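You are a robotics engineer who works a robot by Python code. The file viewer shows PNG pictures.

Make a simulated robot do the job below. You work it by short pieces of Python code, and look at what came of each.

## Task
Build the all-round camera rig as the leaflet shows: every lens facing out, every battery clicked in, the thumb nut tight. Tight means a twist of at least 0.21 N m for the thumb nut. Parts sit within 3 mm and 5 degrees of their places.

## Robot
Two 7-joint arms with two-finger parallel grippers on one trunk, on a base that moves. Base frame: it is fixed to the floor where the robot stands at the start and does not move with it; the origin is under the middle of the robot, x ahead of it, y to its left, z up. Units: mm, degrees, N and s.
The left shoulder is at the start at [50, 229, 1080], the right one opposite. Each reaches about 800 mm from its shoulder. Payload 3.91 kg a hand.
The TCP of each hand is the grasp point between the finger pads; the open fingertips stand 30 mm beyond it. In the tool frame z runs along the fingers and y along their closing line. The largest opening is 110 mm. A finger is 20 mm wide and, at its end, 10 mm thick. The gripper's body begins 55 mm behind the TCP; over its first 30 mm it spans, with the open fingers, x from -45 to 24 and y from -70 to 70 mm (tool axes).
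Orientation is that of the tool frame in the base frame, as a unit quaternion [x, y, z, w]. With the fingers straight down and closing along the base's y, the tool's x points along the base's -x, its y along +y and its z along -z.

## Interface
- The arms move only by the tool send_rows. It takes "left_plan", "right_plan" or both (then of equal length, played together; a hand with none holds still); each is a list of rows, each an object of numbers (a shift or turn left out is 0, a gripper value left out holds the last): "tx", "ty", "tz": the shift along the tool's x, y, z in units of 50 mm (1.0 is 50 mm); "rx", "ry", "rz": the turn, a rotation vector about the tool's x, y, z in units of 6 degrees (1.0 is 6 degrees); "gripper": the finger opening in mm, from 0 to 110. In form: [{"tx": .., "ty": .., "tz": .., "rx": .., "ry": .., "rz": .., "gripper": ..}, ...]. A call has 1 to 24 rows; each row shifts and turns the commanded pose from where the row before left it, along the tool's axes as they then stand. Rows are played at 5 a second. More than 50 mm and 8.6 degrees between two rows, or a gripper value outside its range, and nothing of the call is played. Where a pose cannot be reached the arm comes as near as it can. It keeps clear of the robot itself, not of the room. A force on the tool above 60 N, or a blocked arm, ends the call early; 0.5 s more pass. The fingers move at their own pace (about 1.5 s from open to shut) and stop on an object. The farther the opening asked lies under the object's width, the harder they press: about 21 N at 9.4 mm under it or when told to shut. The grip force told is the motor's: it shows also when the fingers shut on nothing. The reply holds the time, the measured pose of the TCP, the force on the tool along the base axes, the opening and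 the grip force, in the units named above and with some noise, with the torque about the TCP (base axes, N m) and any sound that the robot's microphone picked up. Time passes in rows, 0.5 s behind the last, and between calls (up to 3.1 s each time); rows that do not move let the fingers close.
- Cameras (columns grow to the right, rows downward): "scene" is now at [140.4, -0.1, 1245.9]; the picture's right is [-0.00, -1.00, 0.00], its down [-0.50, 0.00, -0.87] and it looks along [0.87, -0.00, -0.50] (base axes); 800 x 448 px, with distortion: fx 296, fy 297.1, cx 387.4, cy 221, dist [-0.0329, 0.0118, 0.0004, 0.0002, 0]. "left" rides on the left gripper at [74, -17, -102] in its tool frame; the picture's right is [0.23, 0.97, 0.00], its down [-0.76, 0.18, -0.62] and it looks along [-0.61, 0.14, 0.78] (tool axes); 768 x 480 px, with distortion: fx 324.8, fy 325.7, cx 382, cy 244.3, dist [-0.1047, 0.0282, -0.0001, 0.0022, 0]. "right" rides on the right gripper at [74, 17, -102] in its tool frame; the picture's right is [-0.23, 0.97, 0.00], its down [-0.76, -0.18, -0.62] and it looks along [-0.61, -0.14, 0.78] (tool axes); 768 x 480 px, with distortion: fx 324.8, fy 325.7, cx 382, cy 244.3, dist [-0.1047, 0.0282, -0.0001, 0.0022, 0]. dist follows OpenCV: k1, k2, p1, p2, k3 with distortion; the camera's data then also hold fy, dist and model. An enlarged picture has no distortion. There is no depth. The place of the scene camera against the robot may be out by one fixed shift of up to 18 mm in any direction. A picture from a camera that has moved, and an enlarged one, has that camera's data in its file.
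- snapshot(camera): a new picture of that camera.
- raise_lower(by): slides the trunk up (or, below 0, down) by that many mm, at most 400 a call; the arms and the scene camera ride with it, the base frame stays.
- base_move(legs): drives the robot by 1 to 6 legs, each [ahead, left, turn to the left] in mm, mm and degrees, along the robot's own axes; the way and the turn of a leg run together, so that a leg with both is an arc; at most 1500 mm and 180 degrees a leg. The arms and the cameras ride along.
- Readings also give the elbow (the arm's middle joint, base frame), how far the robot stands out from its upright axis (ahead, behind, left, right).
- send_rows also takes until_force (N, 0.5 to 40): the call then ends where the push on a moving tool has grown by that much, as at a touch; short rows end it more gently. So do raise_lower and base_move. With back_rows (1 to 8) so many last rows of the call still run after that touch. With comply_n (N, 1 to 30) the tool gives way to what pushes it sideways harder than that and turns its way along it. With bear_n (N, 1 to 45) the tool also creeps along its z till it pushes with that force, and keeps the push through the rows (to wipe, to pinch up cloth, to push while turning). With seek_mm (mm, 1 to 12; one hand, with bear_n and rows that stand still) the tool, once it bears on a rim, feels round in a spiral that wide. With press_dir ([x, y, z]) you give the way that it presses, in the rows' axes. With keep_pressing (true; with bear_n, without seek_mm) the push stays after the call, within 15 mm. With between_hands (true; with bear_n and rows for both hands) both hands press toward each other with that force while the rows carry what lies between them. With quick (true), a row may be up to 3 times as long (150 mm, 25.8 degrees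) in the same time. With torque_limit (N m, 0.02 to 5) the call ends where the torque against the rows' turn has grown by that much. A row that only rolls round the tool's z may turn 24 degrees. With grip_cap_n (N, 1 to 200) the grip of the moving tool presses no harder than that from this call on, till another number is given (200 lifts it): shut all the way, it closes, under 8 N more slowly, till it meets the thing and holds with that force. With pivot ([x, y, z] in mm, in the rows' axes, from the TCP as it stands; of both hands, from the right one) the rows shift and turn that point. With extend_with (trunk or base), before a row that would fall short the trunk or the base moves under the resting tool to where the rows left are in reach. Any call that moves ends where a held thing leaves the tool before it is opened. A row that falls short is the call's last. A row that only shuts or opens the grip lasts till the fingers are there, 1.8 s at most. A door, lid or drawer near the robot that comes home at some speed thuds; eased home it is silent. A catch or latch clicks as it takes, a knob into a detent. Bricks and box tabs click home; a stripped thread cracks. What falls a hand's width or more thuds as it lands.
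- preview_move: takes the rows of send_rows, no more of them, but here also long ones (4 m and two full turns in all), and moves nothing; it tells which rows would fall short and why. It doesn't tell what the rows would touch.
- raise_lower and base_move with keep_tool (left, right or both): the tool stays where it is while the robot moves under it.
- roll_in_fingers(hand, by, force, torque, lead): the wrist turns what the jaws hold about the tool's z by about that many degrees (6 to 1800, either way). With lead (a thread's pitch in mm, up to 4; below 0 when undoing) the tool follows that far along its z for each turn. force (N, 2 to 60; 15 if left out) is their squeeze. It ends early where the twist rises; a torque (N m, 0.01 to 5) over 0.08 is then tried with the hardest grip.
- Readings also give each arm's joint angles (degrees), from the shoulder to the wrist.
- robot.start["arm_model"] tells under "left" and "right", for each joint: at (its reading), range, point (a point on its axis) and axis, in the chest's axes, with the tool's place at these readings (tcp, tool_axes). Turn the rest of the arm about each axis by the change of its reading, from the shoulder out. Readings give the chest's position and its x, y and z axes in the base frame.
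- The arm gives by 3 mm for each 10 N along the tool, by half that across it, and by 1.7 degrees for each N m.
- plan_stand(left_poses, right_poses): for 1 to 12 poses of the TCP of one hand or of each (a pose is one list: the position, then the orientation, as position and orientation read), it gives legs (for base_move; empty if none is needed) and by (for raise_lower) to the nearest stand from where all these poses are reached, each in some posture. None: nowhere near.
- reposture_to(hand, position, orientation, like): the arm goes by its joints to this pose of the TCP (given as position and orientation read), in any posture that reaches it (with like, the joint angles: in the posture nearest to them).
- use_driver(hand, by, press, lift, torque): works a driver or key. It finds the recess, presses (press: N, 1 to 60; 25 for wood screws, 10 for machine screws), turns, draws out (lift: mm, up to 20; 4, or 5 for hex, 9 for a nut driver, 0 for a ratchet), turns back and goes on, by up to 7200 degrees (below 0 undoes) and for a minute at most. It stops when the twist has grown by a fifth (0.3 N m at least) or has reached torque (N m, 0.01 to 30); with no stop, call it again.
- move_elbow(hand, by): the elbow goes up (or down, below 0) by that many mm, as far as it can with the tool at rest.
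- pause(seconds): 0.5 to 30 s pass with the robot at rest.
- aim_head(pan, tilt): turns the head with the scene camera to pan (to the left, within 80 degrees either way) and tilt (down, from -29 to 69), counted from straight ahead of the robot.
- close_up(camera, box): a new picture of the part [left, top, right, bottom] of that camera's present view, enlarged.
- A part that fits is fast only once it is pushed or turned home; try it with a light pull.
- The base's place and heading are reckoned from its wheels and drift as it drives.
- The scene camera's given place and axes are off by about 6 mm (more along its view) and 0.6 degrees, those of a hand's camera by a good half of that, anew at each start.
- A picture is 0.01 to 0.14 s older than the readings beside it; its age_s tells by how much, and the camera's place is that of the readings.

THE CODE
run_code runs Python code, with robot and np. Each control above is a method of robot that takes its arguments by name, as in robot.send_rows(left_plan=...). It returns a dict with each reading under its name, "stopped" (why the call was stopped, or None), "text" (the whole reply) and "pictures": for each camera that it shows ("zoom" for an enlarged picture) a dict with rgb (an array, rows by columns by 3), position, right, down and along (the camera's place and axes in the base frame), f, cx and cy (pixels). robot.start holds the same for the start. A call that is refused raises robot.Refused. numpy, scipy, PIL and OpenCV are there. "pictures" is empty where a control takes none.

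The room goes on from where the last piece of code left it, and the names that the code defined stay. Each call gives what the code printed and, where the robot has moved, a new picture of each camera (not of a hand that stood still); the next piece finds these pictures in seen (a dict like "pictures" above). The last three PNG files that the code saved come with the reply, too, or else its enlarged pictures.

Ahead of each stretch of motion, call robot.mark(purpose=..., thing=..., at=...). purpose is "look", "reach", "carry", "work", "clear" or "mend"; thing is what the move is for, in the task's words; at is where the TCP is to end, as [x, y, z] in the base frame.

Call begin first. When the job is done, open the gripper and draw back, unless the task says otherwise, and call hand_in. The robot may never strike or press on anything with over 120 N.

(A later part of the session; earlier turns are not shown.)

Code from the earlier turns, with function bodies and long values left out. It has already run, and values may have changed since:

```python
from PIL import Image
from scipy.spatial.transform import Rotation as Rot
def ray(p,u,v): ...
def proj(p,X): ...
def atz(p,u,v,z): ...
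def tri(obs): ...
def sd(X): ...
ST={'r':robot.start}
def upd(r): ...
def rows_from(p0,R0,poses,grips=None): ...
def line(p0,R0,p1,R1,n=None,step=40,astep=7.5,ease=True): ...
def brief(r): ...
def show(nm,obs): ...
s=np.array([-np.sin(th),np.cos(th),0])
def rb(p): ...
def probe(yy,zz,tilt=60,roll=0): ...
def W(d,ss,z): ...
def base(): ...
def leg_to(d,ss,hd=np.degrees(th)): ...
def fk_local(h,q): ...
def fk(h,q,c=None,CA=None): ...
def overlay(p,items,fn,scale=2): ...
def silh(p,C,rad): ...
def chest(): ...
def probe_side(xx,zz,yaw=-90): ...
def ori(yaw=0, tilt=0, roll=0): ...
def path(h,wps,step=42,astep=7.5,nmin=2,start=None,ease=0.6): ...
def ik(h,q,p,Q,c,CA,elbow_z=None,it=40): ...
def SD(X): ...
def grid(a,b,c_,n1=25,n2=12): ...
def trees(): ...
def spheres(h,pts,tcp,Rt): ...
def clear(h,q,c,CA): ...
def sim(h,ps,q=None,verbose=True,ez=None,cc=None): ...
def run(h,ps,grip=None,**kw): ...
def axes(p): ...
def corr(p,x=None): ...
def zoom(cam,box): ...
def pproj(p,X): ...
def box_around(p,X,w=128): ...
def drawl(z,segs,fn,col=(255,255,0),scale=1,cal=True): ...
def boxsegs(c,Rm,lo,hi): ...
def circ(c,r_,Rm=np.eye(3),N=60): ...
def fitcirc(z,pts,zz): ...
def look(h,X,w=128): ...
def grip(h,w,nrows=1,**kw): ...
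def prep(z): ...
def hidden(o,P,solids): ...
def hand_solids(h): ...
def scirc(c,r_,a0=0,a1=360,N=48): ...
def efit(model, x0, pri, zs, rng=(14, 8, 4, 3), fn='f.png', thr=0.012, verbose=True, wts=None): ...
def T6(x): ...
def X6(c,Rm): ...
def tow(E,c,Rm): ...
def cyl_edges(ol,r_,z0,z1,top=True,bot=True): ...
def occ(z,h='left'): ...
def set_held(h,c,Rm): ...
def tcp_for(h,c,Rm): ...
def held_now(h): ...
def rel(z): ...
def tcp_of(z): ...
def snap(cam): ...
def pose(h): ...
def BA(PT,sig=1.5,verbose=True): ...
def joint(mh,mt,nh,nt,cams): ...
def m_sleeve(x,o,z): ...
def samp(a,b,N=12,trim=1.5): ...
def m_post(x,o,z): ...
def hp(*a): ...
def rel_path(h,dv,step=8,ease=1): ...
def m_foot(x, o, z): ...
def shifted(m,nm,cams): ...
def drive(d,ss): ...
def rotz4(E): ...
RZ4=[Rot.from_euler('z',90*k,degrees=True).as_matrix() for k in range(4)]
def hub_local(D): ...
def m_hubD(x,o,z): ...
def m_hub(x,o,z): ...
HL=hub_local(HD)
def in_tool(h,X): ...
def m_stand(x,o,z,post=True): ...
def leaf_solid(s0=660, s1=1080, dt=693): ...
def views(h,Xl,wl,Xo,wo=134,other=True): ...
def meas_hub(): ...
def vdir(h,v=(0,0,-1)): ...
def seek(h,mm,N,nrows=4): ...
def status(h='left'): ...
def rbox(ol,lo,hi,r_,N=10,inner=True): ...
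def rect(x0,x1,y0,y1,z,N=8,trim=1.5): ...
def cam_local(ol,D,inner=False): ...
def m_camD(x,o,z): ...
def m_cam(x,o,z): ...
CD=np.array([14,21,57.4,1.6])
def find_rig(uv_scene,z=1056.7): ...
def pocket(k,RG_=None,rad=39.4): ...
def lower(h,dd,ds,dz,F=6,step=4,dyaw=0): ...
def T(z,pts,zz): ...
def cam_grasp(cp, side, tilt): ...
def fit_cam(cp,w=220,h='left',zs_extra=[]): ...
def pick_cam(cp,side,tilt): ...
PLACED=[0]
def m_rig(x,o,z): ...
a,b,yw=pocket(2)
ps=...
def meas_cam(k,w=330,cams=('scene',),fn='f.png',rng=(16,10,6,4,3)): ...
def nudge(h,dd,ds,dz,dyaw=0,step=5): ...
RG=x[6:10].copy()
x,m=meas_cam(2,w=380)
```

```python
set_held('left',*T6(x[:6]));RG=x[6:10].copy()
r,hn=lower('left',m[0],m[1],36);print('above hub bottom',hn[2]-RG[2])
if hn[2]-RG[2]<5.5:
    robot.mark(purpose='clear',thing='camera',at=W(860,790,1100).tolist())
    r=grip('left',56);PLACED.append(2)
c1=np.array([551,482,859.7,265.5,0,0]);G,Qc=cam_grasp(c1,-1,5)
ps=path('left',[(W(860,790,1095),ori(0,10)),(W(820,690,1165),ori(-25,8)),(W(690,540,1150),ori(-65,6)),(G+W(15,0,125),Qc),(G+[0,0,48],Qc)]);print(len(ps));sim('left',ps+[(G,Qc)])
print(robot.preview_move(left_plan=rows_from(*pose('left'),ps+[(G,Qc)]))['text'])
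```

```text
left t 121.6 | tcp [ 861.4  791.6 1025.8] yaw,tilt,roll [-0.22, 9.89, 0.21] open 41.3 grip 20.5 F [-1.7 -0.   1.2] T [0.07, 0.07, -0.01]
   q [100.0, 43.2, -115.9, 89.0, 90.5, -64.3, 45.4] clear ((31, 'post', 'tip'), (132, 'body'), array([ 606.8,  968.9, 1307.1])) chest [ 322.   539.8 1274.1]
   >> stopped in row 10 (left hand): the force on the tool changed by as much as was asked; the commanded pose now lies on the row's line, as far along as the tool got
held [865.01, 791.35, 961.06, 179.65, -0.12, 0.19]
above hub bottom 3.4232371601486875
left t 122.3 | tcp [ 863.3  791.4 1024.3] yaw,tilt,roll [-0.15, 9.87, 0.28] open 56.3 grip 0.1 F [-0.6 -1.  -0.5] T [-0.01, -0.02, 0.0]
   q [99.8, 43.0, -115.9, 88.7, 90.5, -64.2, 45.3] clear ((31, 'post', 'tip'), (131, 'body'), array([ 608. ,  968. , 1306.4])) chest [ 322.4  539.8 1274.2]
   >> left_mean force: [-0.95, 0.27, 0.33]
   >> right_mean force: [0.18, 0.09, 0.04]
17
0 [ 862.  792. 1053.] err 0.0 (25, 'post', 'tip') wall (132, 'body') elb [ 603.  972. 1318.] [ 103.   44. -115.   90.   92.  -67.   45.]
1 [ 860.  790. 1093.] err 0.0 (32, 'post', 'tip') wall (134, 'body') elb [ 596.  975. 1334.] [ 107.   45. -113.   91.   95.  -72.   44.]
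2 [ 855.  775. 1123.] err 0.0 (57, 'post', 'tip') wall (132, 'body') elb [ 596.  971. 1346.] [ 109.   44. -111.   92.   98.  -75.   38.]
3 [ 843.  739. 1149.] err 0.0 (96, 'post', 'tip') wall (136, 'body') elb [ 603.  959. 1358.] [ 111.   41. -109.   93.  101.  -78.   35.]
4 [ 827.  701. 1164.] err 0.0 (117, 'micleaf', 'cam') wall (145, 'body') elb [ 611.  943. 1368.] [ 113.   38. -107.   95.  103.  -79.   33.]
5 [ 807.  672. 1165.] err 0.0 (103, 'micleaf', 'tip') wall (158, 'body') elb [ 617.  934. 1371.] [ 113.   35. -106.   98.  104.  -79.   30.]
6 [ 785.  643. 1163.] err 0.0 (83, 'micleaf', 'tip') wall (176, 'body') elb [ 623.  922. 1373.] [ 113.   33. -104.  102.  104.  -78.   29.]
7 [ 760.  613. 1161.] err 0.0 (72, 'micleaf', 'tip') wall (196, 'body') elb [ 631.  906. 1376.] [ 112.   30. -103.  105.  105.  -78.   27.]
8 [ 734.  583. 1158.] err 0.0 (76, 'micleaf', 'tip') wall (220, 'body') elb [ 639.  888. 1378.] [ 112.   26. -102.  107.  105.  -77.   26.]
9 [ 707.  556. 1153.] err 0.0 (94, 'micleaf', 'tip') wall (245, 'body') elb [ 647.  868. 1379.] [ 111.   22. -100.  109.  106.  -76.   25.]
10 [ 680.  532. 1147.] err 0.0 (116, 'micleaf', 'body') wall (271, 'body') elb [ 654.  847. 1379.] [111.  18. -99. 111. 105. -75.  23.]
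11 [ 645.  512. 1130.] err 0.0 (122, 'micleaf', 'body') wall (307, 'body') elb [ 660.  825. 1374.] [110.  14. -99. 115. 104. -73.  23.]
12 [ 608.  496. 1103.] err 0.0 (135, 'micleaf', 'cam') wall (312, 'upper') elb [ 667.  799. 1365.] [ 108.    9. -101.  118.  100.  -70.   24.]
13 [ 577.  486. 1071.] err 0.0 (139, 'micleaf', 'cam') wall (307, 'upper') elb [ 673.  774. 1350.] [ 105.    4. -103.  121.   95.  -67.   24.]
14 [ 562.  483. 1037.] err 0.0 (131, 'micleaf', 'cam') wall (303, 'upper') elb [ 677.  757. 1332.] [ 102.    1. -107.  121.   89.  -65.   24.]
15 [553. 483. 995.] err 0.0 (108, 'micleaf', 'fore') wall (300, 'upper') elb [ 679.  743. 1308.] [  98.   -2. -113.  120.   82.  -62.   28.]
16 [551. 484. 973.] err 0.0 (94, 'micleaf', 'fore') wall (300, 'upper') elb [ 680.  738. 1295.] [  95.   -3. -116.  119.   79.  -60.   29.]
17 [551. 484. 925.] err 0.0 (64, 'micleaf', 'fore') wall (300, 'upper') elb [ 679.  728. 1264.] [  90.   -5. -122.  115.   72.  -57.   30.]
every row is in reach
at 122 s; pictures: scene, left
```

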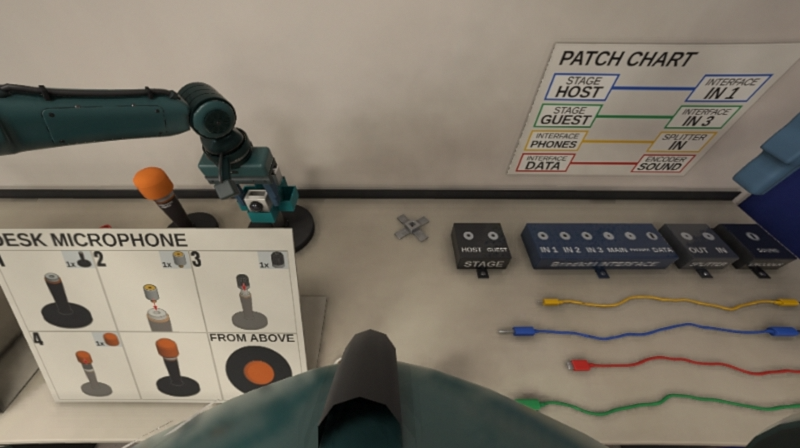

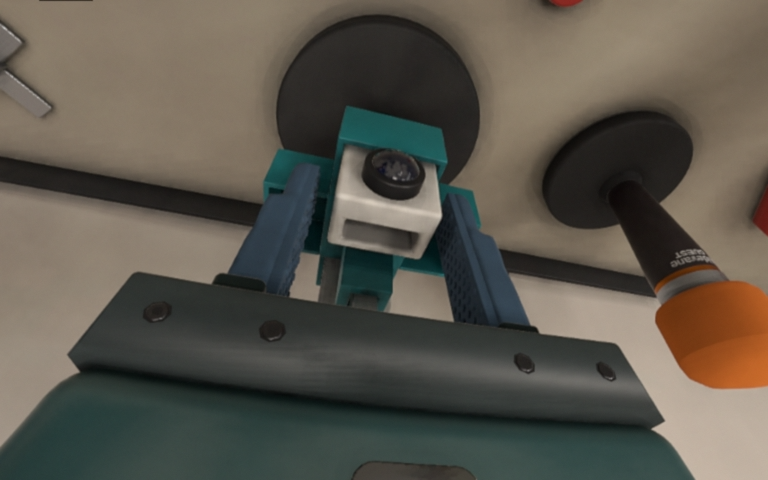

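```python
robot.mark(purpose='reach',thing='camera',at=G.tolist())
r=run('left',ps,grip=[56,56,58,60,64]+[64]*20);c1=fit_cam(c1)
```

```text
left t 126.3 | tcp [547.1 483.5 973.6] yaw,tilt,roll [-94.23, 5.0, -0.1] open 64.5 grip 0.0 F [-0.9  0.4 -0.4] T [0.02, 0.01, 0.0]
   q [94.9, -2.5, -115.7, 119.6, 78.5, -60.7, 29.6] clear ((94, 'micleaf', 'fore'), (299, 'upper'), array([ 680.4,  738.5, 1292.2])) chest [ 322.4  539.9 1274.4]
fit [551.3, 479.1, 858.9, 265.75, 0.02, -0.04] +- [0.16, 0.22, 0.41, 0.42, 0.17, 0.16] [(58, 0.16)]
at 126 s; pictures: scene, left, f.png
```

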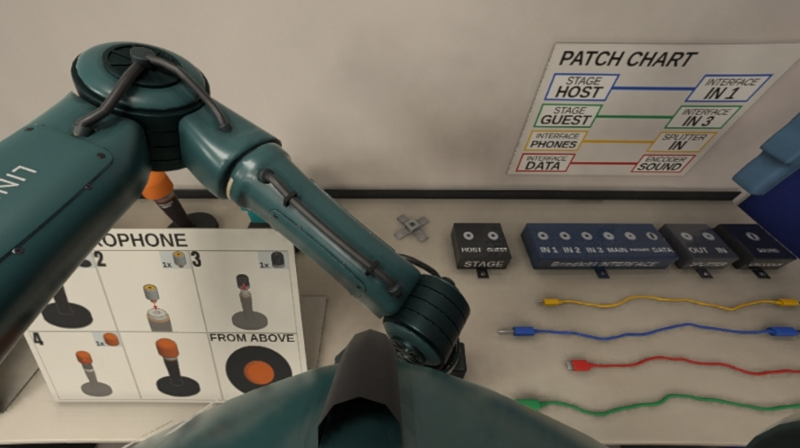

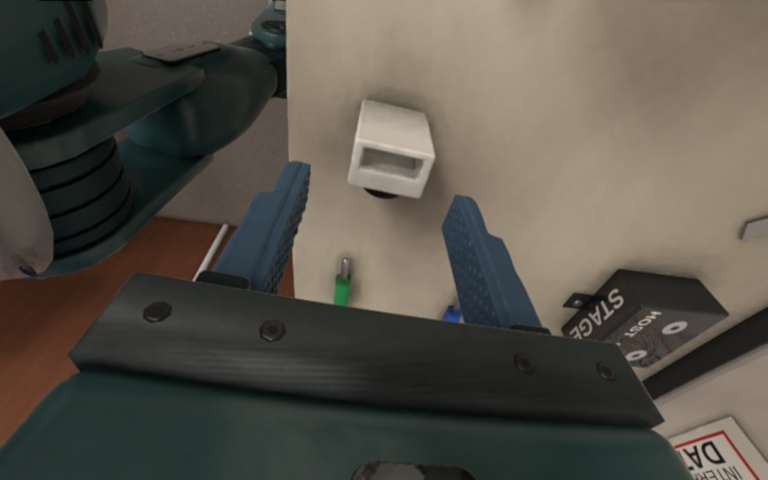

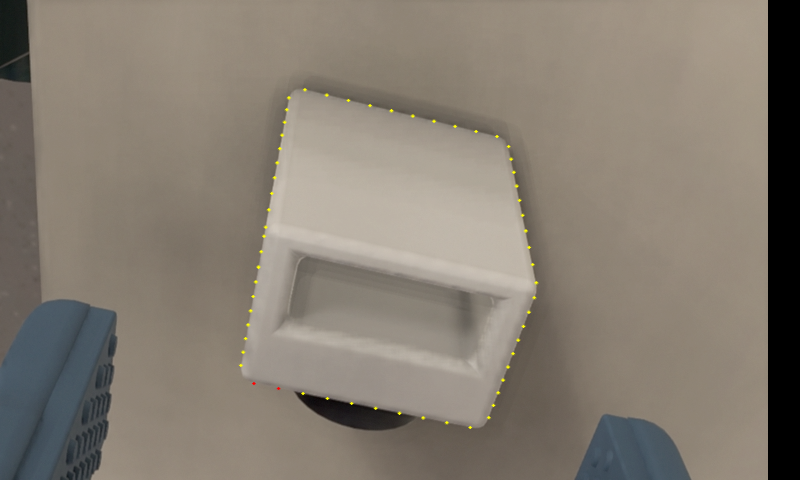

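```python
z=look('left',W(c1[0],c1[1],893),220);c_,Rm=T6(c1)
for u,v,dz in[(287,248,0),(515,297,0),(482,377,0),(272,333,0),(301,256,1.5),(497,298,1.5),(288,317,1.5),(472,361,1.5)]:
    print((u,v),(atz(corr(z),u,v,c1[2]+57.4-dz)-c_)@Rm)
c1=pick_cam(c1,-1,5)
a,b,yw=pocket(3)
ps=path('left',[hp(556,480,905,266,0,0),hp(680,490,1010,267,0,0),hp(840,580,1035,269,0,0),hp(a-2,b-45,1030,yw,0,0),hp(a,b,RG[2]+29+14,yw,0,0)],step=40);sim('left',ps);
```

```text
(287, 248) [ -8.6 -17.2  57.4]
(515, 297) [-8.8 17.9 57.4]
(482, 377) [ 6.2 17.4 57.4]
(272, 333) [  6.1 -17.   57.4]
(301, 256) [ -7.  -14.9  55.9]
(497, 298) [-7.2 15.7 55.9]
(288, 317) [  3.6 -15.   55.9]
(472, 361) [ 4.6 15.3 55.9]
left t 127.4 | tcp [554.8 479.4 923.9] yaw,tilt,roll [-94.31, 5.04, -0.05] open 58.3 grip 0.0 F [0.1 0.3 0.7] T [0.02, -0.02, -0.01]
   q [89.0, -4.2, -121.2, 113.9, 72.7, -57.8, 28.9] clear ((61, 'micleaf', 'fore'), (300, 'upper'), array([ 679.5,  730.2, 1258.7])) chest [ 322.4  539.9 1274.4]
fit [552.43, 478.31, 857.5, 265.68, -0.01, -0.05] +- [0.15, 0.22, 0.32, 0.46, 0.18, 0.17] [(56, 0.29)]
in tool [ 0.4 -2.2 19.1]
left t 128.5 | tcp [553.4 479.5 924.6] yaw,tilt,roll [-94.35, 4.98, 0.44] open 41.3 grip 20.4 F [ 0.2  0.4 -0.4] T [0.0, 0.02, 0.0]
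   q [89.1, -4.4, -121.2, 114.2, 72.0, -58.1, 29.6] clear ((62, 'micleaf', 'fore'), (300, 'upper'), array([ 679.4,  729.2, 1259.2])) chest [ 322.4  539.9 1274.4]
   >> left_mean force: [0.03, -0.16, 0.1]
   >> right_mean force: [0.24, 0.01, 0.07]
fit [553.36, 478.48, 858.22, 265.39, -0.02, -0.02] +- [0.17, 0.24, 0.37, 0.58, 0.18, 0.17] [(42, 0.2)]
0 [554. 480. 950.] err 0.0 (77, 'micleaf', 'fore') wall (299, 'upper') elb [ 680.  733. 1275.] [  92.   -4. -118.  117.   75.  -60.   30.]
1 [559. 482. 984.] err 0.0 (98, 'micleaf', 'fore') wall (299, 'upper') elb [ 680.  743. 1298.] [  96.   -2. -114.  119.   80.  -62.   28.]
2 [ 582.  481. 1016.] err 0.0 (112, 'micleaf', 'cam') wall (301, 'upper') elb [ 679.  759. 1319.] [  99.    1. -110.  118.   87.  -63.   22.]
3 [ 617.  482. 1045.] err 0.0 (101, 'micleaf', 'cam') wall (303, 'upper') elb [ 677.  775. 1333.] [ 102.    4. -107.  114.   93.  -66.   14.]
4 [ 655.  485. 1066.] err 0.0 (84, 'micleaf', 'cam') wall (302, 'body') elb [ 675.  789. 1341.] [ 103.    7. -105.  108.   98.  -68.    5.]
5 [ 687.  494. 1079.] err 0.0 (72, 'micleaf', 'cam') wall (270, 'body') elb [ 673.  801. 1342.] [ 104.    9. -105.  104.  100.  -70.   -1.]
6 [ 721.  508. 1087.] err 0.0 (65, 'micleaf', 'cam') wall (237, 'body') elb [ 672.  814. 1342.] [ 104.   12. -104.   99.  102.  -72.   -8.]
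7 [ 757.  526. 1093.] err 0.0 (71, 'micleaf', 'cam') wall (201, 'body') elb [ 670.  825. 1339.] [ 103.   14. -104.   94.  103.  -73.  -15.]
8 [ 793.  546. 1098.] err 0.0 (89, 'micleaf', 'cam') wall (165, 'body') elb [ 669.  833. 1336.] [ 103.   15. -104.   88.  104.  -75.  -22.]
9 [ 826.  569. 1101.] err 0.0 (97, 'micleaf', 'body') wall (132, 'body') elb [ 669.  840. 1332.] [ 102.   17. -104.   81.  105.  -77.  -29.]
10 [ 853.  595. 1101.] err 0.0 (105, 'micleaf', 'body') wall (104, 'body') elb [ 668.  847. 1327.] [ 101.   18. -104.   76.  105.  -78.  -35.]
11 [ 875.  630. 1101.] err 0.0 (116, 'micleaf', 'body') wall (83, 'body') elb [ 665.  860. 1323.] [ 100.   20. -104.   72.  106.  -79.  -41.]
12 [ 891.  669. 1099.] err 0.0 (115, 'post', 'tip') wall (67, 'body') elb [ 660.  877. 1319.] [ 100.   24. -105.   69.  106.  -80.  -47.]
13 [ 901.  705. 1097.] err 0.0 (79, 'post', 'tip') wall (57, 'body') elb [ 654.  892. 1316.] [  99.   27. -105.   67.  106.  -80.  -52.]
14 [ 905.  738. 1080.] err 0.0 (43, 'post', 'tip') wall (53, 'body') elb [ 648.  908. 1307.] [  98.   30. -106.   66.  105.  -79.  -56.]
15 [ 904.  753. 1067.] err 0.0 (27, 'post', 'tip') wall (54, 'body') elb [ 644.  916. 1301.] [  97.   32. -106.   67.  104.  -78.  -57.]
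at 129 s; pictures: scene, left, f.png
```

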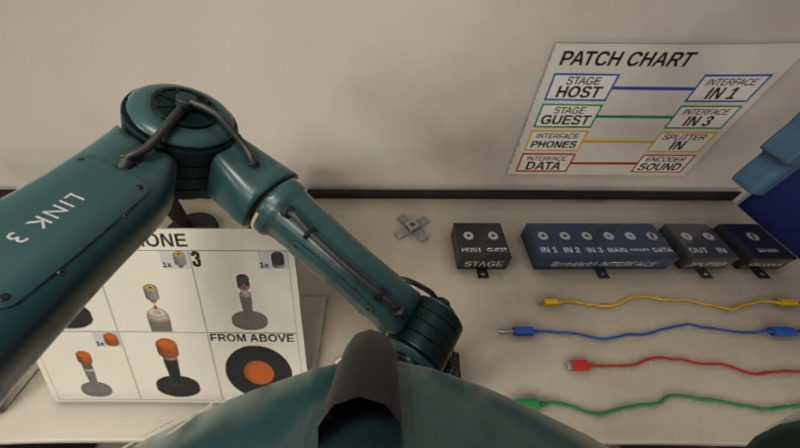

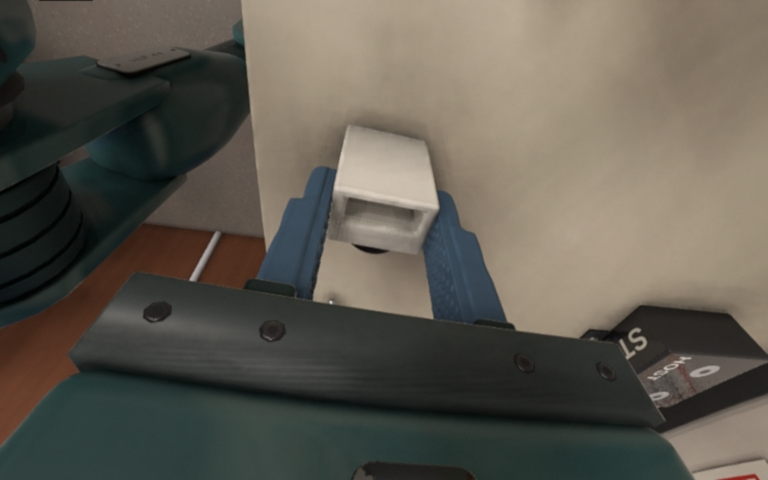

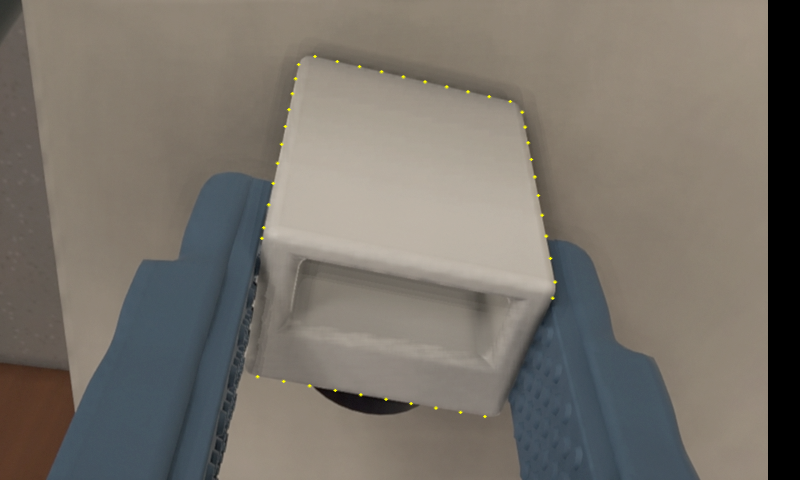

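```python
robot.mark(purpose='carry',thing='camera',at=W(a,b+1,1027).tolist())
r=run('left',ps);x,m=meas_cam(3,w=400,rng=(24,16,10,6,4,3))
```

```text
left t 132.2 | tcp [ 908.3  753.  1066.1] yaw,tilt,roll [-90.05, 5.18, 0.13] open 41.3 grip 21.4 F [-0.4  0.2 -1.3] T [0.0, 0.01, 0.02]
   q [95.1, 30.8, -104.1, 64.2, 103.4, -78.8, -58.8] clear ((25, 'post', 'tip'), (50, 'body'), array([ 645.2,  913.6, 1295.3])) chest [ 320.8  541.5 1275.5]
fit [907.89, 751.88, 999.77, -90.32, -0.3, -0.37, 903.01, 789.99, 957.81, -0.74, -0.0, -2.0, 1.0, -0.31, 1.41, 1.15] +- [0.2, 0.25, 0.31, 0.35, 0.33, 0.25, 0.09, 0.14, 0.39, 0.14, 2.5, 2.5, 2.5, 0.83, 0.47, 0.86] [(155, 0.45), (243, 0.32)]
miss d,s,yaw [-5.39, -1.29, -0.43] tilt [-0.3, -0.37] above rim 12.96
at 132 s; pictures: scene, left, f.png
```

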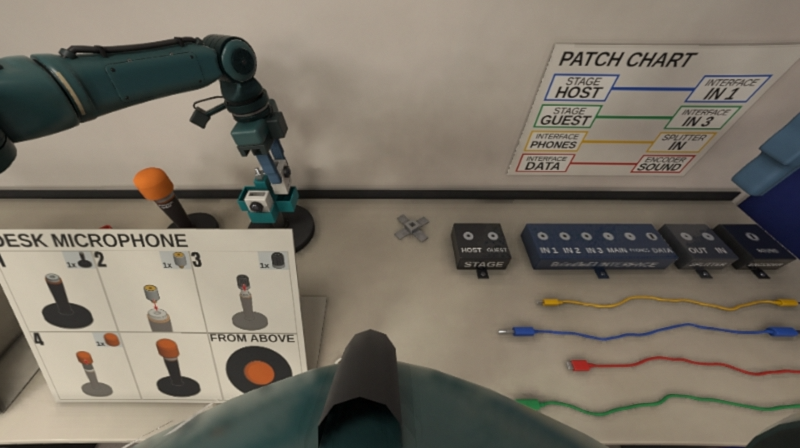

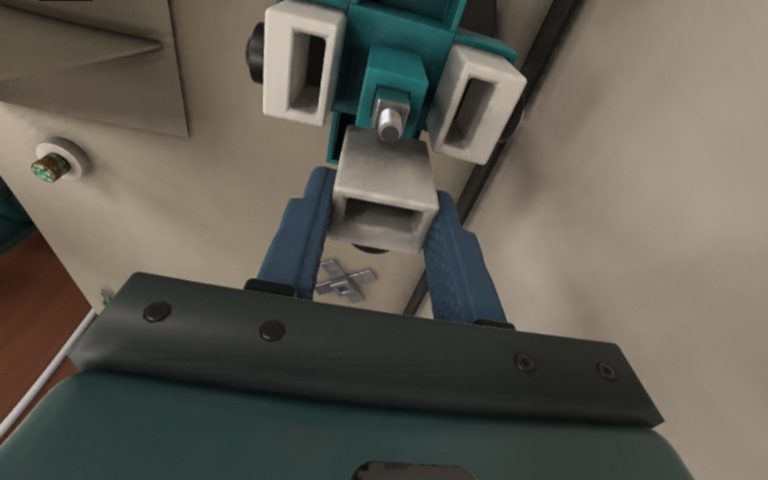

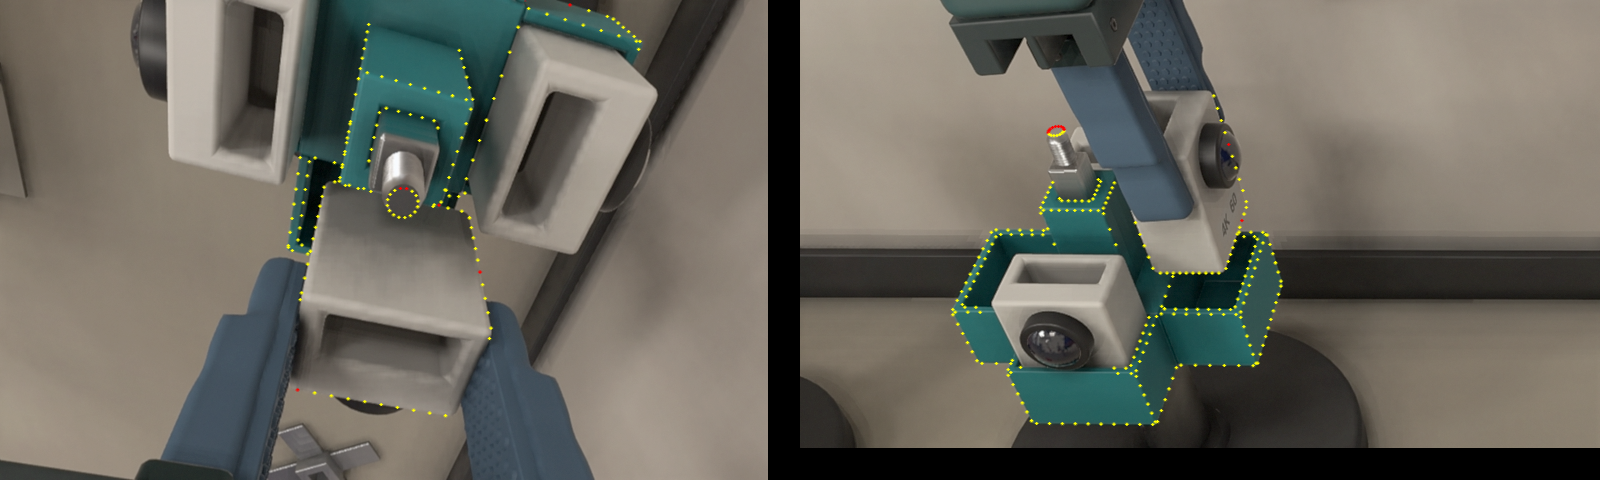

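```python
set_held('left',*T6(x[:6]));RG=x[6:10].copy()
r=nudge('left',m[0],m[1],-8,m[2]);x,m=meas_cam(3,w=400)
a2,b2,y2=pocket(2,x[6:10]);M1=look('left',W(a2,b2,1015),220);M1rig=x[6:10].copy();Image.fromarray(M1['rgb']).save('g.png')
```

```text
left t 133.0 | tcp [ 901.2  751.4 1059.5] yaw,tilt,roll [-90.65, 5.14, 0.29] open 41.3 grip 21.1 F [-0.3  0.3 -0.7] T [-0.01, -0.01, 0.01]
   q [94.7, 31.8, -104.2, 66.8, 102.6, -77.9, -57.8] clear ((26, 'post', 'tip'), (56, 'body'), array([ 642.8,  918.6, 1293. ])) chest [ 320.9  541.7 1275.5]
fit [900.99, 750.29, 993.17, -90.92, -0.27, -0.22, 903.12, 789.8, 958.11, -0.73, 0.0, -2.0, 1.0, -0.26, 1.62, 0.63] +- [0.2, 0.25, 0.32, 0.36, 0.33, 0.24, 0.11, 0.14, 0.41, 0.14, 2.5, 2.5, 2.5, 0.83, 0.47, 0.88] [(140, 0.41), (235, 0.33)]
miss d,s,yaw [1.62, 0.11, 0.18] tilt [-0.27, -0.22] above rim 6.05
at 133 s; pictures: scene, left, f.png, g.png
```

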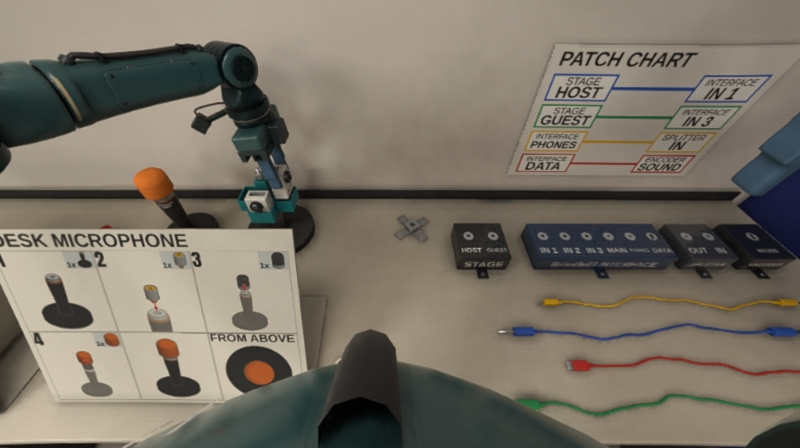

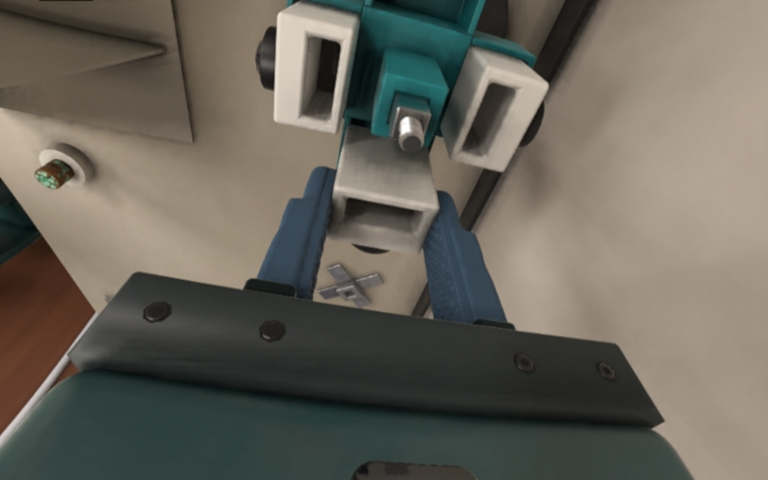

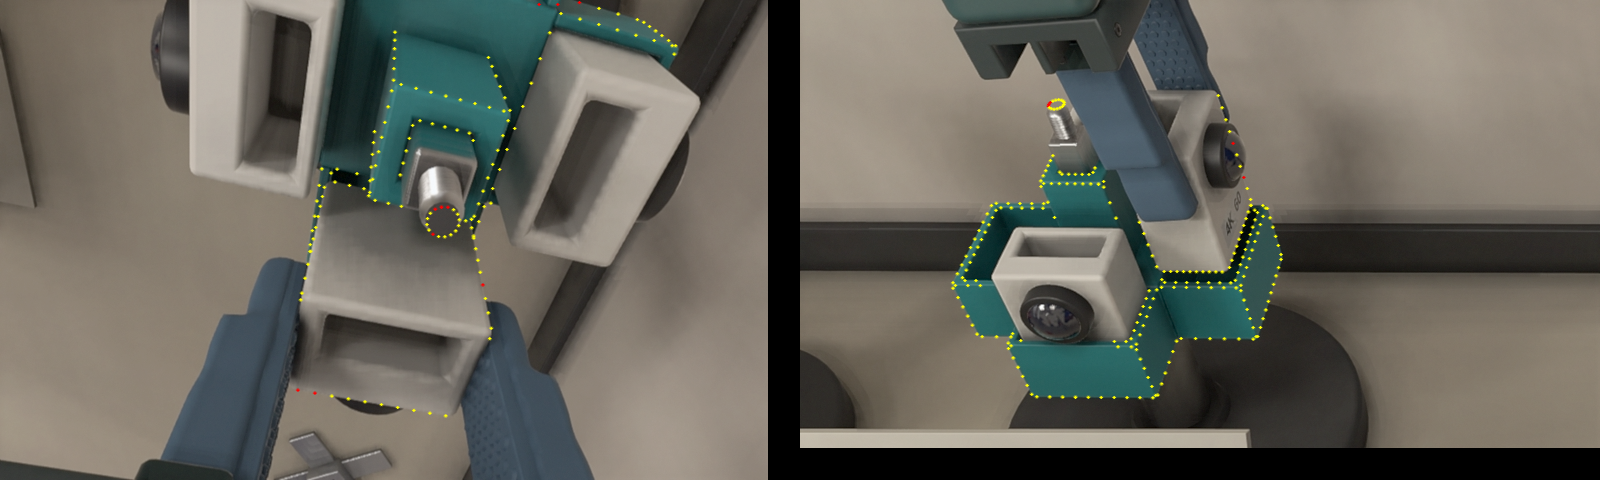

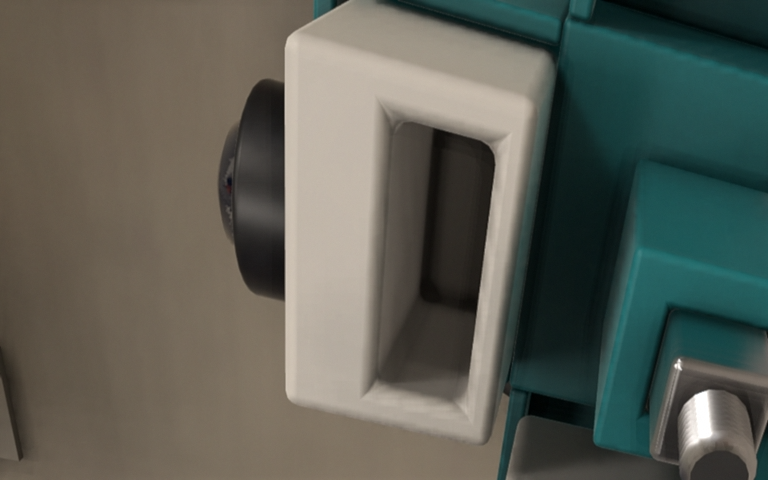

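```python
set_held('left',*T6(x[:6]));RG=x[6:10].copy()
r,hn=lower('left',1.4,m[1],37,dyaw=m[2]);print('above hub bottom',hn[2]-RG[2])
if hn[2]-RG[2]<5.5:
    robot.mark(purpose='clear',thing='camera',at=W(900,750,1100).tolist())
    r=grip('left',56);PLACED.append(3)
# slot sizes from the steep view
def slot_edges(D): return np.vstack([rect(D[0]-D[1],D[0]+D[1],-D[2],D[2],57.4-D[3],10,2)])
def m_slotD(x,o,z):
    c,Rm=T6([*x[:4],0,0]);E,sol=cam_local((o-c)@Rm,CD);E=np.vstack([E[E[:,2]>40],slot_edges(x[4:8])]) if 0 else np.vstack([E,slot_edges(x[4:8])])
    return tow(E,c,Rm),[(c,Rm,(-13.3,-20.3,.7),(13.3,20.3,52))]
xx=efit(m_slotD,[a2,b2,M1rig[2]+4,y2,-4.1,5.2,15.2,2],[1,1,1,1,1,1,1,.7],[M1],rng=(12,8,5,3),fn='g.png');print(a2,b2)
```

```text
left t 135.7 | tcp [ 902.2  751.9 1027.9] yaw,tilt,roll [-90.21, 5.15, 0.3] open 41.3 grip 20.7 F [0.3 0.4 0.9] T [0.02, 0.0, 0.02]
   q [92.9, 31.0, -106.9, 65.7, 103.0, -74.0, -58.0] clear ((32, 'post', 'body'), (56, 'body'), array([ 645. ,  913.5, 1280.9])) chest [ 320.7  540.2 1272.7]
   >> stopped in row 10 (left hand): the force on the tool changed by as much as was asked; the commanded pose now lies on the row's line, as far along as the tool got
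held [902.04, 750.74, 961.58, -90.48, -0.27, -0.21]
above hub bottom 3.4630757471286415
left t 136.2 | tcp [ 902.2  752.  1027.8] yaw,tilt,roll [-90.22, 5.14, 0.29] open 56.4 grip 0.1 F [ 0.1 -0.  -0.1] T [0.02, 0.02, -0.01]
   q [92.9, 31.0, -106.9, 65.8, 103.0, -74.0, -58.0] clear ((32, 'post', 'body'), (56, 'body'), array([ 645.1,  913.6, 1281. ])) chest [ 320.8  540.3 1272.8]
   >> left_mean force: [-0.18, 0.17, 0.72]
   >> right_mean force: [-0.15, 0.04, 0.33]
fit [864.04, 790.06, 961.34, 178.95, -3.76, 6.16, 15.45, 1.63] +- [0.15, 0.2, 0.51, 0.29, 0.14, 0.08, 0.15, 0.48] [(74, 0.42)]
863.7198764107472 790.2983173026915
at 136 s; pictures: scene, left, g.png
```

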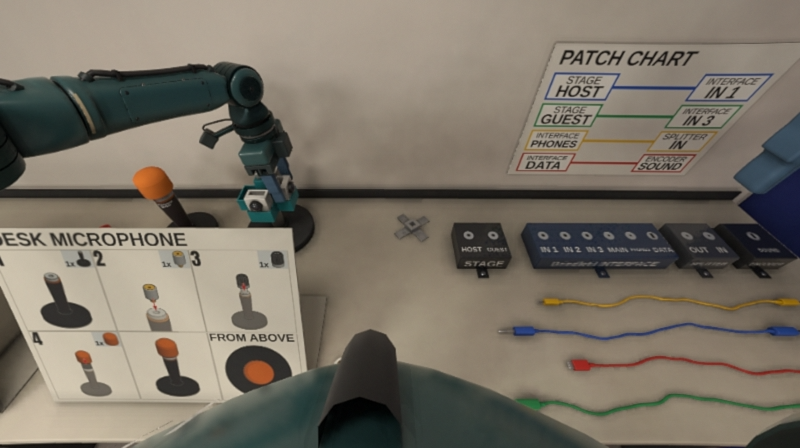

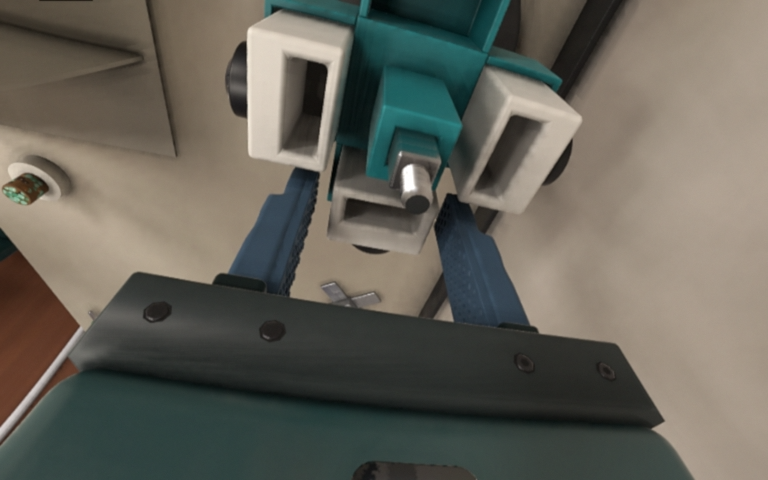

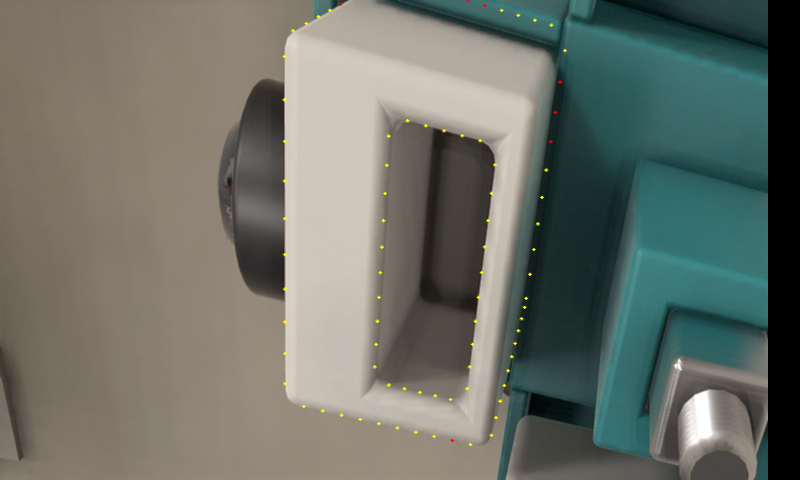

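```python
OFF=np.array([RG[0]-919.5,RG[1]-800,0]);print(OFF)
c4=np.array([783.5,1348.6,859.7,2.3,0,0]);c,CA=chest()
def simmin(h,ps,q=None,cc=None):
    c,CA=cc if cc is not None else chest();q=np.array(ST['r'][h+'_joint angles']) if q is None else q;best=(1e9,);em=0;wl=1e9
    for i,(p,Q) in enumerate(ps):
        q,e=ik(h,q,p,Q,c,CA);b,w,el=clear(h,q,c,CA);em=max(em,e);wl=min(wl,w[0])
        if b[0]<best[0] and b[1]!='post':best=b+(i,)
    return q,(best,'wall',wl,'err',round(em,1),'elb',el.round().tolist(),q.round().tolist())
for rs in(1000,1100,1200):
  for tilt in(-10,-20):
    G,Qc=cam_grasp(c4,-1,tilt);dv=W(0,rs-540,0);hs=G@s-(rs-540)
    ps=path('left',[(W(900,752,1100),ori(-90,5)),(W(870,(752+hs)/2+10,1150),ori(-50,0)),(W(850,hs,1160),ori(2,-3))]);q,i1=simmin('left',ps)
    ps2=path('left',[(G+W(30,0,130),Qc),(G+W(6,0,48),Qc),(G,Qc)],start=(ps[-1][0]+dv,ps[-1][1]))
    q,i2=simmin('left',ps2,q,(c+dv,CA));print(rs,tilt,len(ps),i1[0],i2)
```

```text
[-16.4 -10.2   0. ]
1000 -10 15 (120, 'mic', 'tip', 14) ((22, 'rigleaf', 'fore', 5), 'wall', 128, 'err', np.float64(0.0), 'elb', [582.0, 1456.0, 1263.0], [90.0, 50.0, -121.0, 80.0, 102.0, -68.0, 28.0])
1000 -20 15 (120, 'mic', 'tip', 14) ((27, 'rigleaf', 'fore', 5), 'wall', 104, 'err', np.float64(0.0), 'elb', [606.0, 1431.0, 1251.0], [87.0, 43.0, -120.0, 68.0, 109.0, -78.0, 21.0])
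1100 -10 15 (1000000000.0,) ((29, 'rigleaf', 'cam', 3), 'wall', 128, 'err', np.float64(0.0), 'elb', [620.0, 1514.0, 1265.0], [91.0, 39.0, -122.0, 85.0, 102.0, -66.0, 42.0])
1100 -20 15 (1000000000.0,) ((36, 'rigleaf', 'fore', 5), 'wall', 104, 'err', np.float64(0.0), 'elb', [634.0, 1491.0, 1252.0], [88.0, 34.0, -120.0, 73.0, 111.0, -76.0, 34.0])
1200 -10 15 (1000000000.0,) ((29, 'rigleaf', 'cam', 3), 'wall', 128, 'err', np.float64(0.0), 'elb', [656.0, 1551.0, 1264.0], [90.0, 26.0, -121.0, 83.0, 104.0, -65.0, 53.0])
1200 -20 15 (1000000000.0,) ((42, 'rigleaf', 'fore', 5), 'wall', 104, 'err', np.float64(0.0), 'elb', [662.0, 1532.0, 1247.0], [87.0, 22.0, -119.0, 71.0, 113.0, -75.0, 44.0])
at 136 s; pictures: none, as the robot has not moved
```

```python
G,Qc=cam_grasp(c4,-1,-20)
ps=path('left',[(W(900,752,1100),ori(-90,5)),(W(880,742,1145),ori(-50,0)),(W(850,725,1160),ori(2,-6))]);print(simmin('left',ps)[1])
r=run('left',ps,grip=[56,56,58,60,64]+[64]*20)
robot.mark(purpose='reach',thing='camera',at=G.tolist())
r=drive(324,1160)
```

```text
((1000000000.0,), 'wall', 53, 'err', np.float64(0.0), 'elb', [631.0, 908.0, 1369.0], [112.0, 30.0, -112.0, 75.0, 115.0, -89.0, 43.0])
left t 139.6 | tcp [ 849.2  724.6 1159. ] yaw,tilt,roll [2.35, -5.81, 0.24] open 64.3 grip 0.1 F [ 0.6  1.  -0.4] T [0.03, 0.0, 0.0]
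   q [110.9, 29.9, -111.8, 76.0, 114.1, -88.5, 43.5] clear ((108, 'post', 'tip'), (117, 'fore'), array([ 630.9,  909.6, 1373.4])) chest [ 319.7  541.2 1281.2]
left t 145.4 | tcp [ 857.6 1354.1 1159.9] yaw,tilt,roll [1.69, -5.82, 0.08] open 64.3 grip 0.0 F [ 0.4 -0.5 -0.1] T [0.0, -0.02, 0.04]
   q [110.8, 29.9, -111.8, 76.0, 114.1, -88.5, 43.2] clear ((155, 'rigleaf', 'tip'), (110, 'fore'), array([ 639.6, 1540.4, 1371.6])) chest [ 325.3 1174.4 1279.9]
base [ 327.7 1176.     0. ] -41.4
at 145 s; pictures: scene, right, left
```

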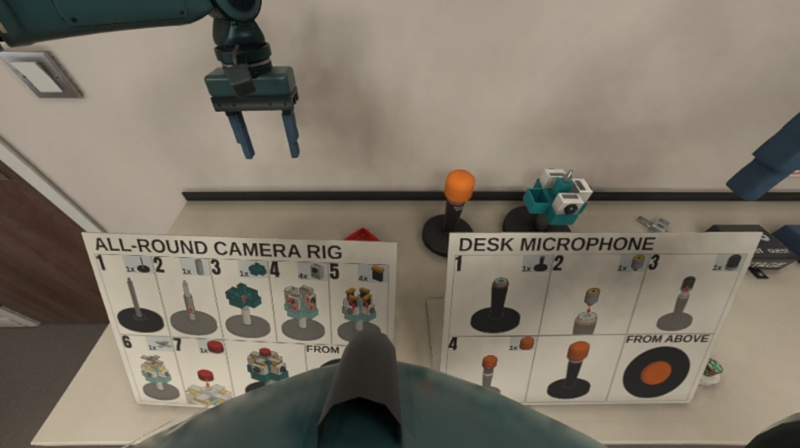

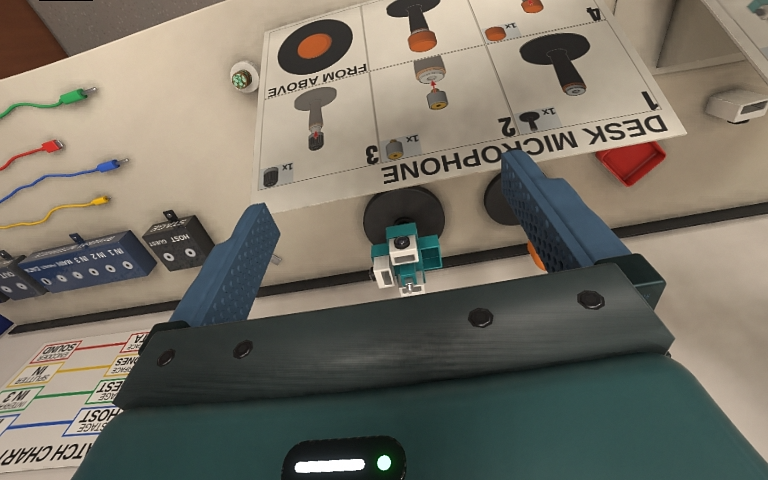

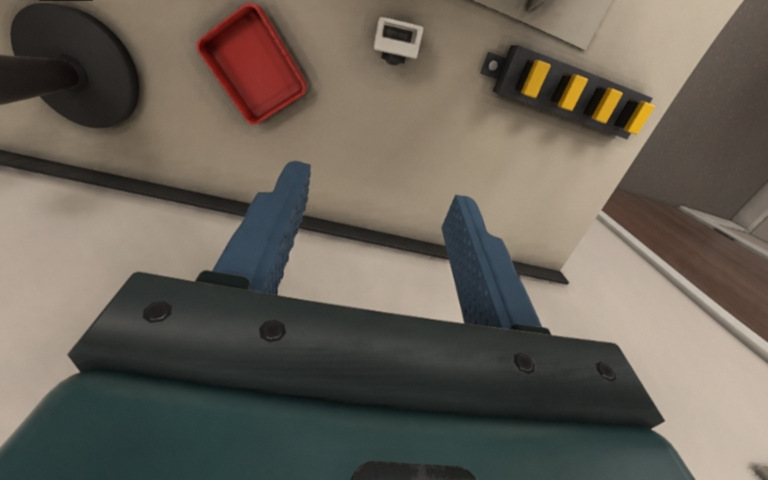

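```python
lf=snap('left');g=SD(atz(corr(lf),398,37,917))[0];print(g)
zs=[look('left',W(g[0],g[1],900),128),look('right',W(g[0],g[1],890),128)]
x=efit(shifted(m_cam,6,['right']),[g[0],g[1],859.7,2.3,0,0,0,0,0],[4,4,.7,3,.1,.1,2,2,2],zs,rng=(20,12,8,4,3));c4=x[:6]
sc=snap('scene');print('leaf',T(sc,[(82,233),(397,242),(448,233),(761,232)],1123))
N1=zoom('left',[490,40,666,150]);Image.fromarray(N1['rgb']).save('g.png')
print('strip',T(lf,[(562,270),(100,172)],859.7),'plate corner',T(lf,[(587,50)],861))
```

```text
[ 785.6 1357.5  917. ]
fit [786.36, 1358.23, 859.8, 2.97, -0.0, -0.04, -1.14, 1.42, -0.23] +- [0.13, 0.11, 0.59, 0.3, 0.1, 0.09, 0.57, 1.1, 1.19] [(60, 0.36), (51, 0.13)]
leaf [array([ 694.5, 1573.6, 1123. ]), array([ 676.2, 1155.3, 1123. ]), array([ 690.4, 1087.6, 1123. ]), array([ 688.3,  659.9, 1123. ])]
strip [array([1026.5, 1713.3,  859.7]), array([1025. , 1007.3,  859.7])] plate corner [array([ 736.7, 1572. ,  861. ])]
at 145 s; pictures: f.png, g.png
```

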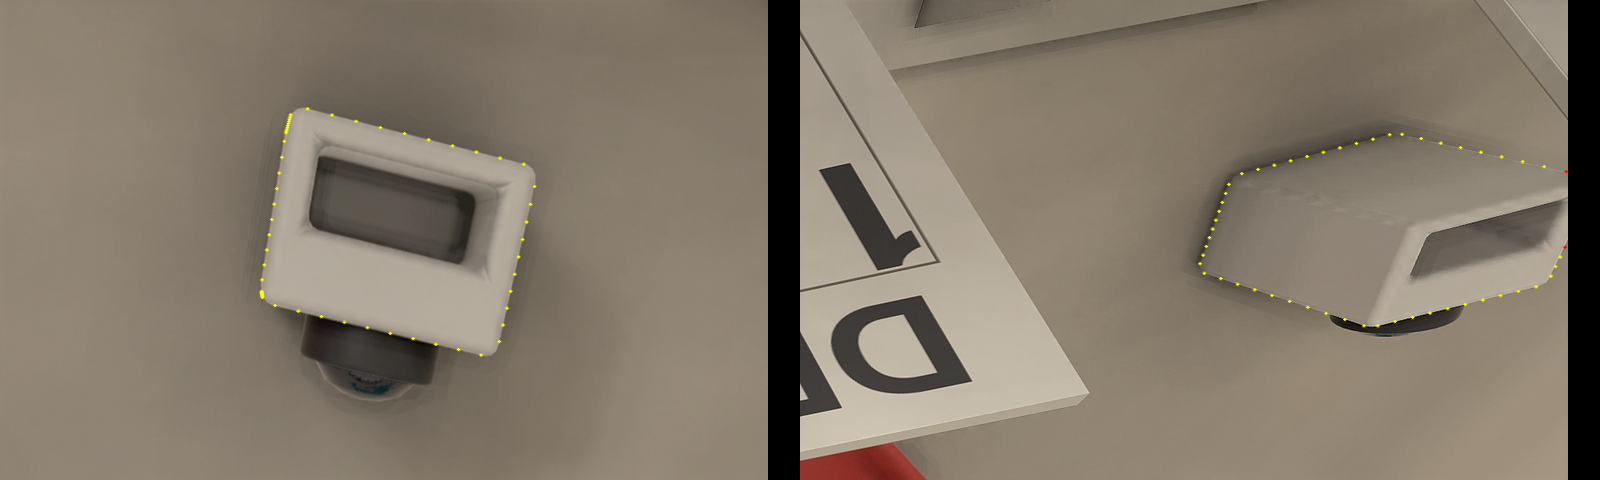

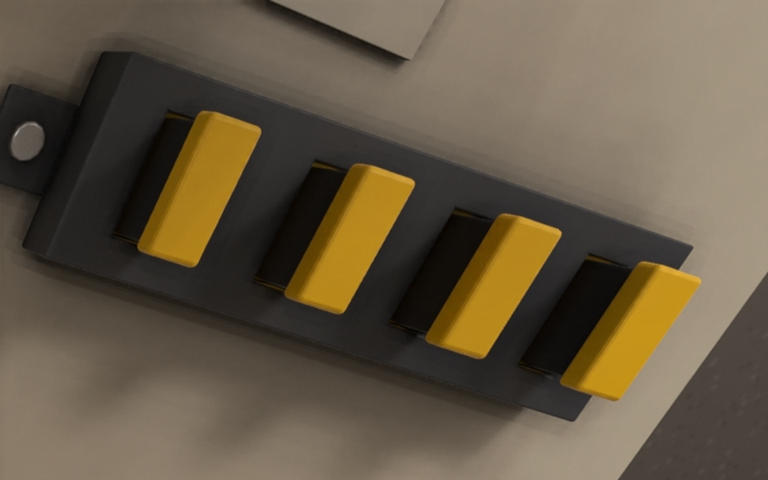

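```python
OFF=np.array([-13,-2,0.])
G,Qc=cam_grasp(c4,-1,-20)
ps=path('left',[(G+W(42,0,130),Qc),(G+W(8,0,50),Qc)]);sim('left',ps+[(G,Qc)])
r=run('left',ps,grip=64);c4=fit_cam(c4)
```

```text
0 [ 853. 1356. 1131.] err 0.0 (142, 'rigleaf', 'cam') wall (103, 'fore') elb [ 647. 1536. 1357.] [ 107.   29. -113.   74.  115.  -89.   42.]
1 [ 843. 1358. 1084.] err 0.0 (115, 'rigleaf', 'cam') wall (93, 'fore') elb [ 655. 1530. 1331.] [ 102.   28. -114.   71.  117.  -89.   40.]
2 [ 830. 1359. 1039.] err 0.0 (90, 'rigleaf', 'cam') wall (93, 'fore') elb [ 660. 1528. 1306.] [  97.   27. -115.   70.  117.  -87.   40.]
3 [ 811. 1359.  995.] err 0.0 (61, 'rigleaf', 'cam') wall (112, 'fore') elb [ 658. 1535. 1288.] [  93.   29. -117.   74.  115.  -82.   41.]
4 [ 801. 1359.  974.] err 0.0 (53, 'rigleaf', 'cam') wall (123, 'fore') elb [ 657. 1537. 1279.] [  92.   29. -118.   75.  114.  -79.   42.]
5 [ 793. 1359.  924.] err 0.0 (42, 'rigleaf', 'fore') wall (131, 'fore') elb [ 658. 1530. 1252.] [  86.   28. -119.   73.  112.  -74.   42.]
left t 146.9 | tcp [ 797.6 1356.8  972.6] yaw,tilt,roll [3.2, -20.04, 0.38] open 64.3 grip 0.0 F [ 1.  -0.6  0.3] T [0.02, 0.02, -0.02]
   q [90.1, 29.5, -116.0, 75.8, 111.6, -79.3, 43.6] clear ((52, 'rigleaf', 'cam'), (124, 'fore'), array([ 657.5, 1538. , 1276.9])) chest [ 327.1 1173.6 1285.1]
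fit [784.15, 1359.19, 858.77, 2.83, -0.02, -0.04] +- [0.13, 0.17, 0.55, 0.34, 0.15, 0.17] [(60, 0.23)]
at 147 s; pictures: scene, left, f.png
```

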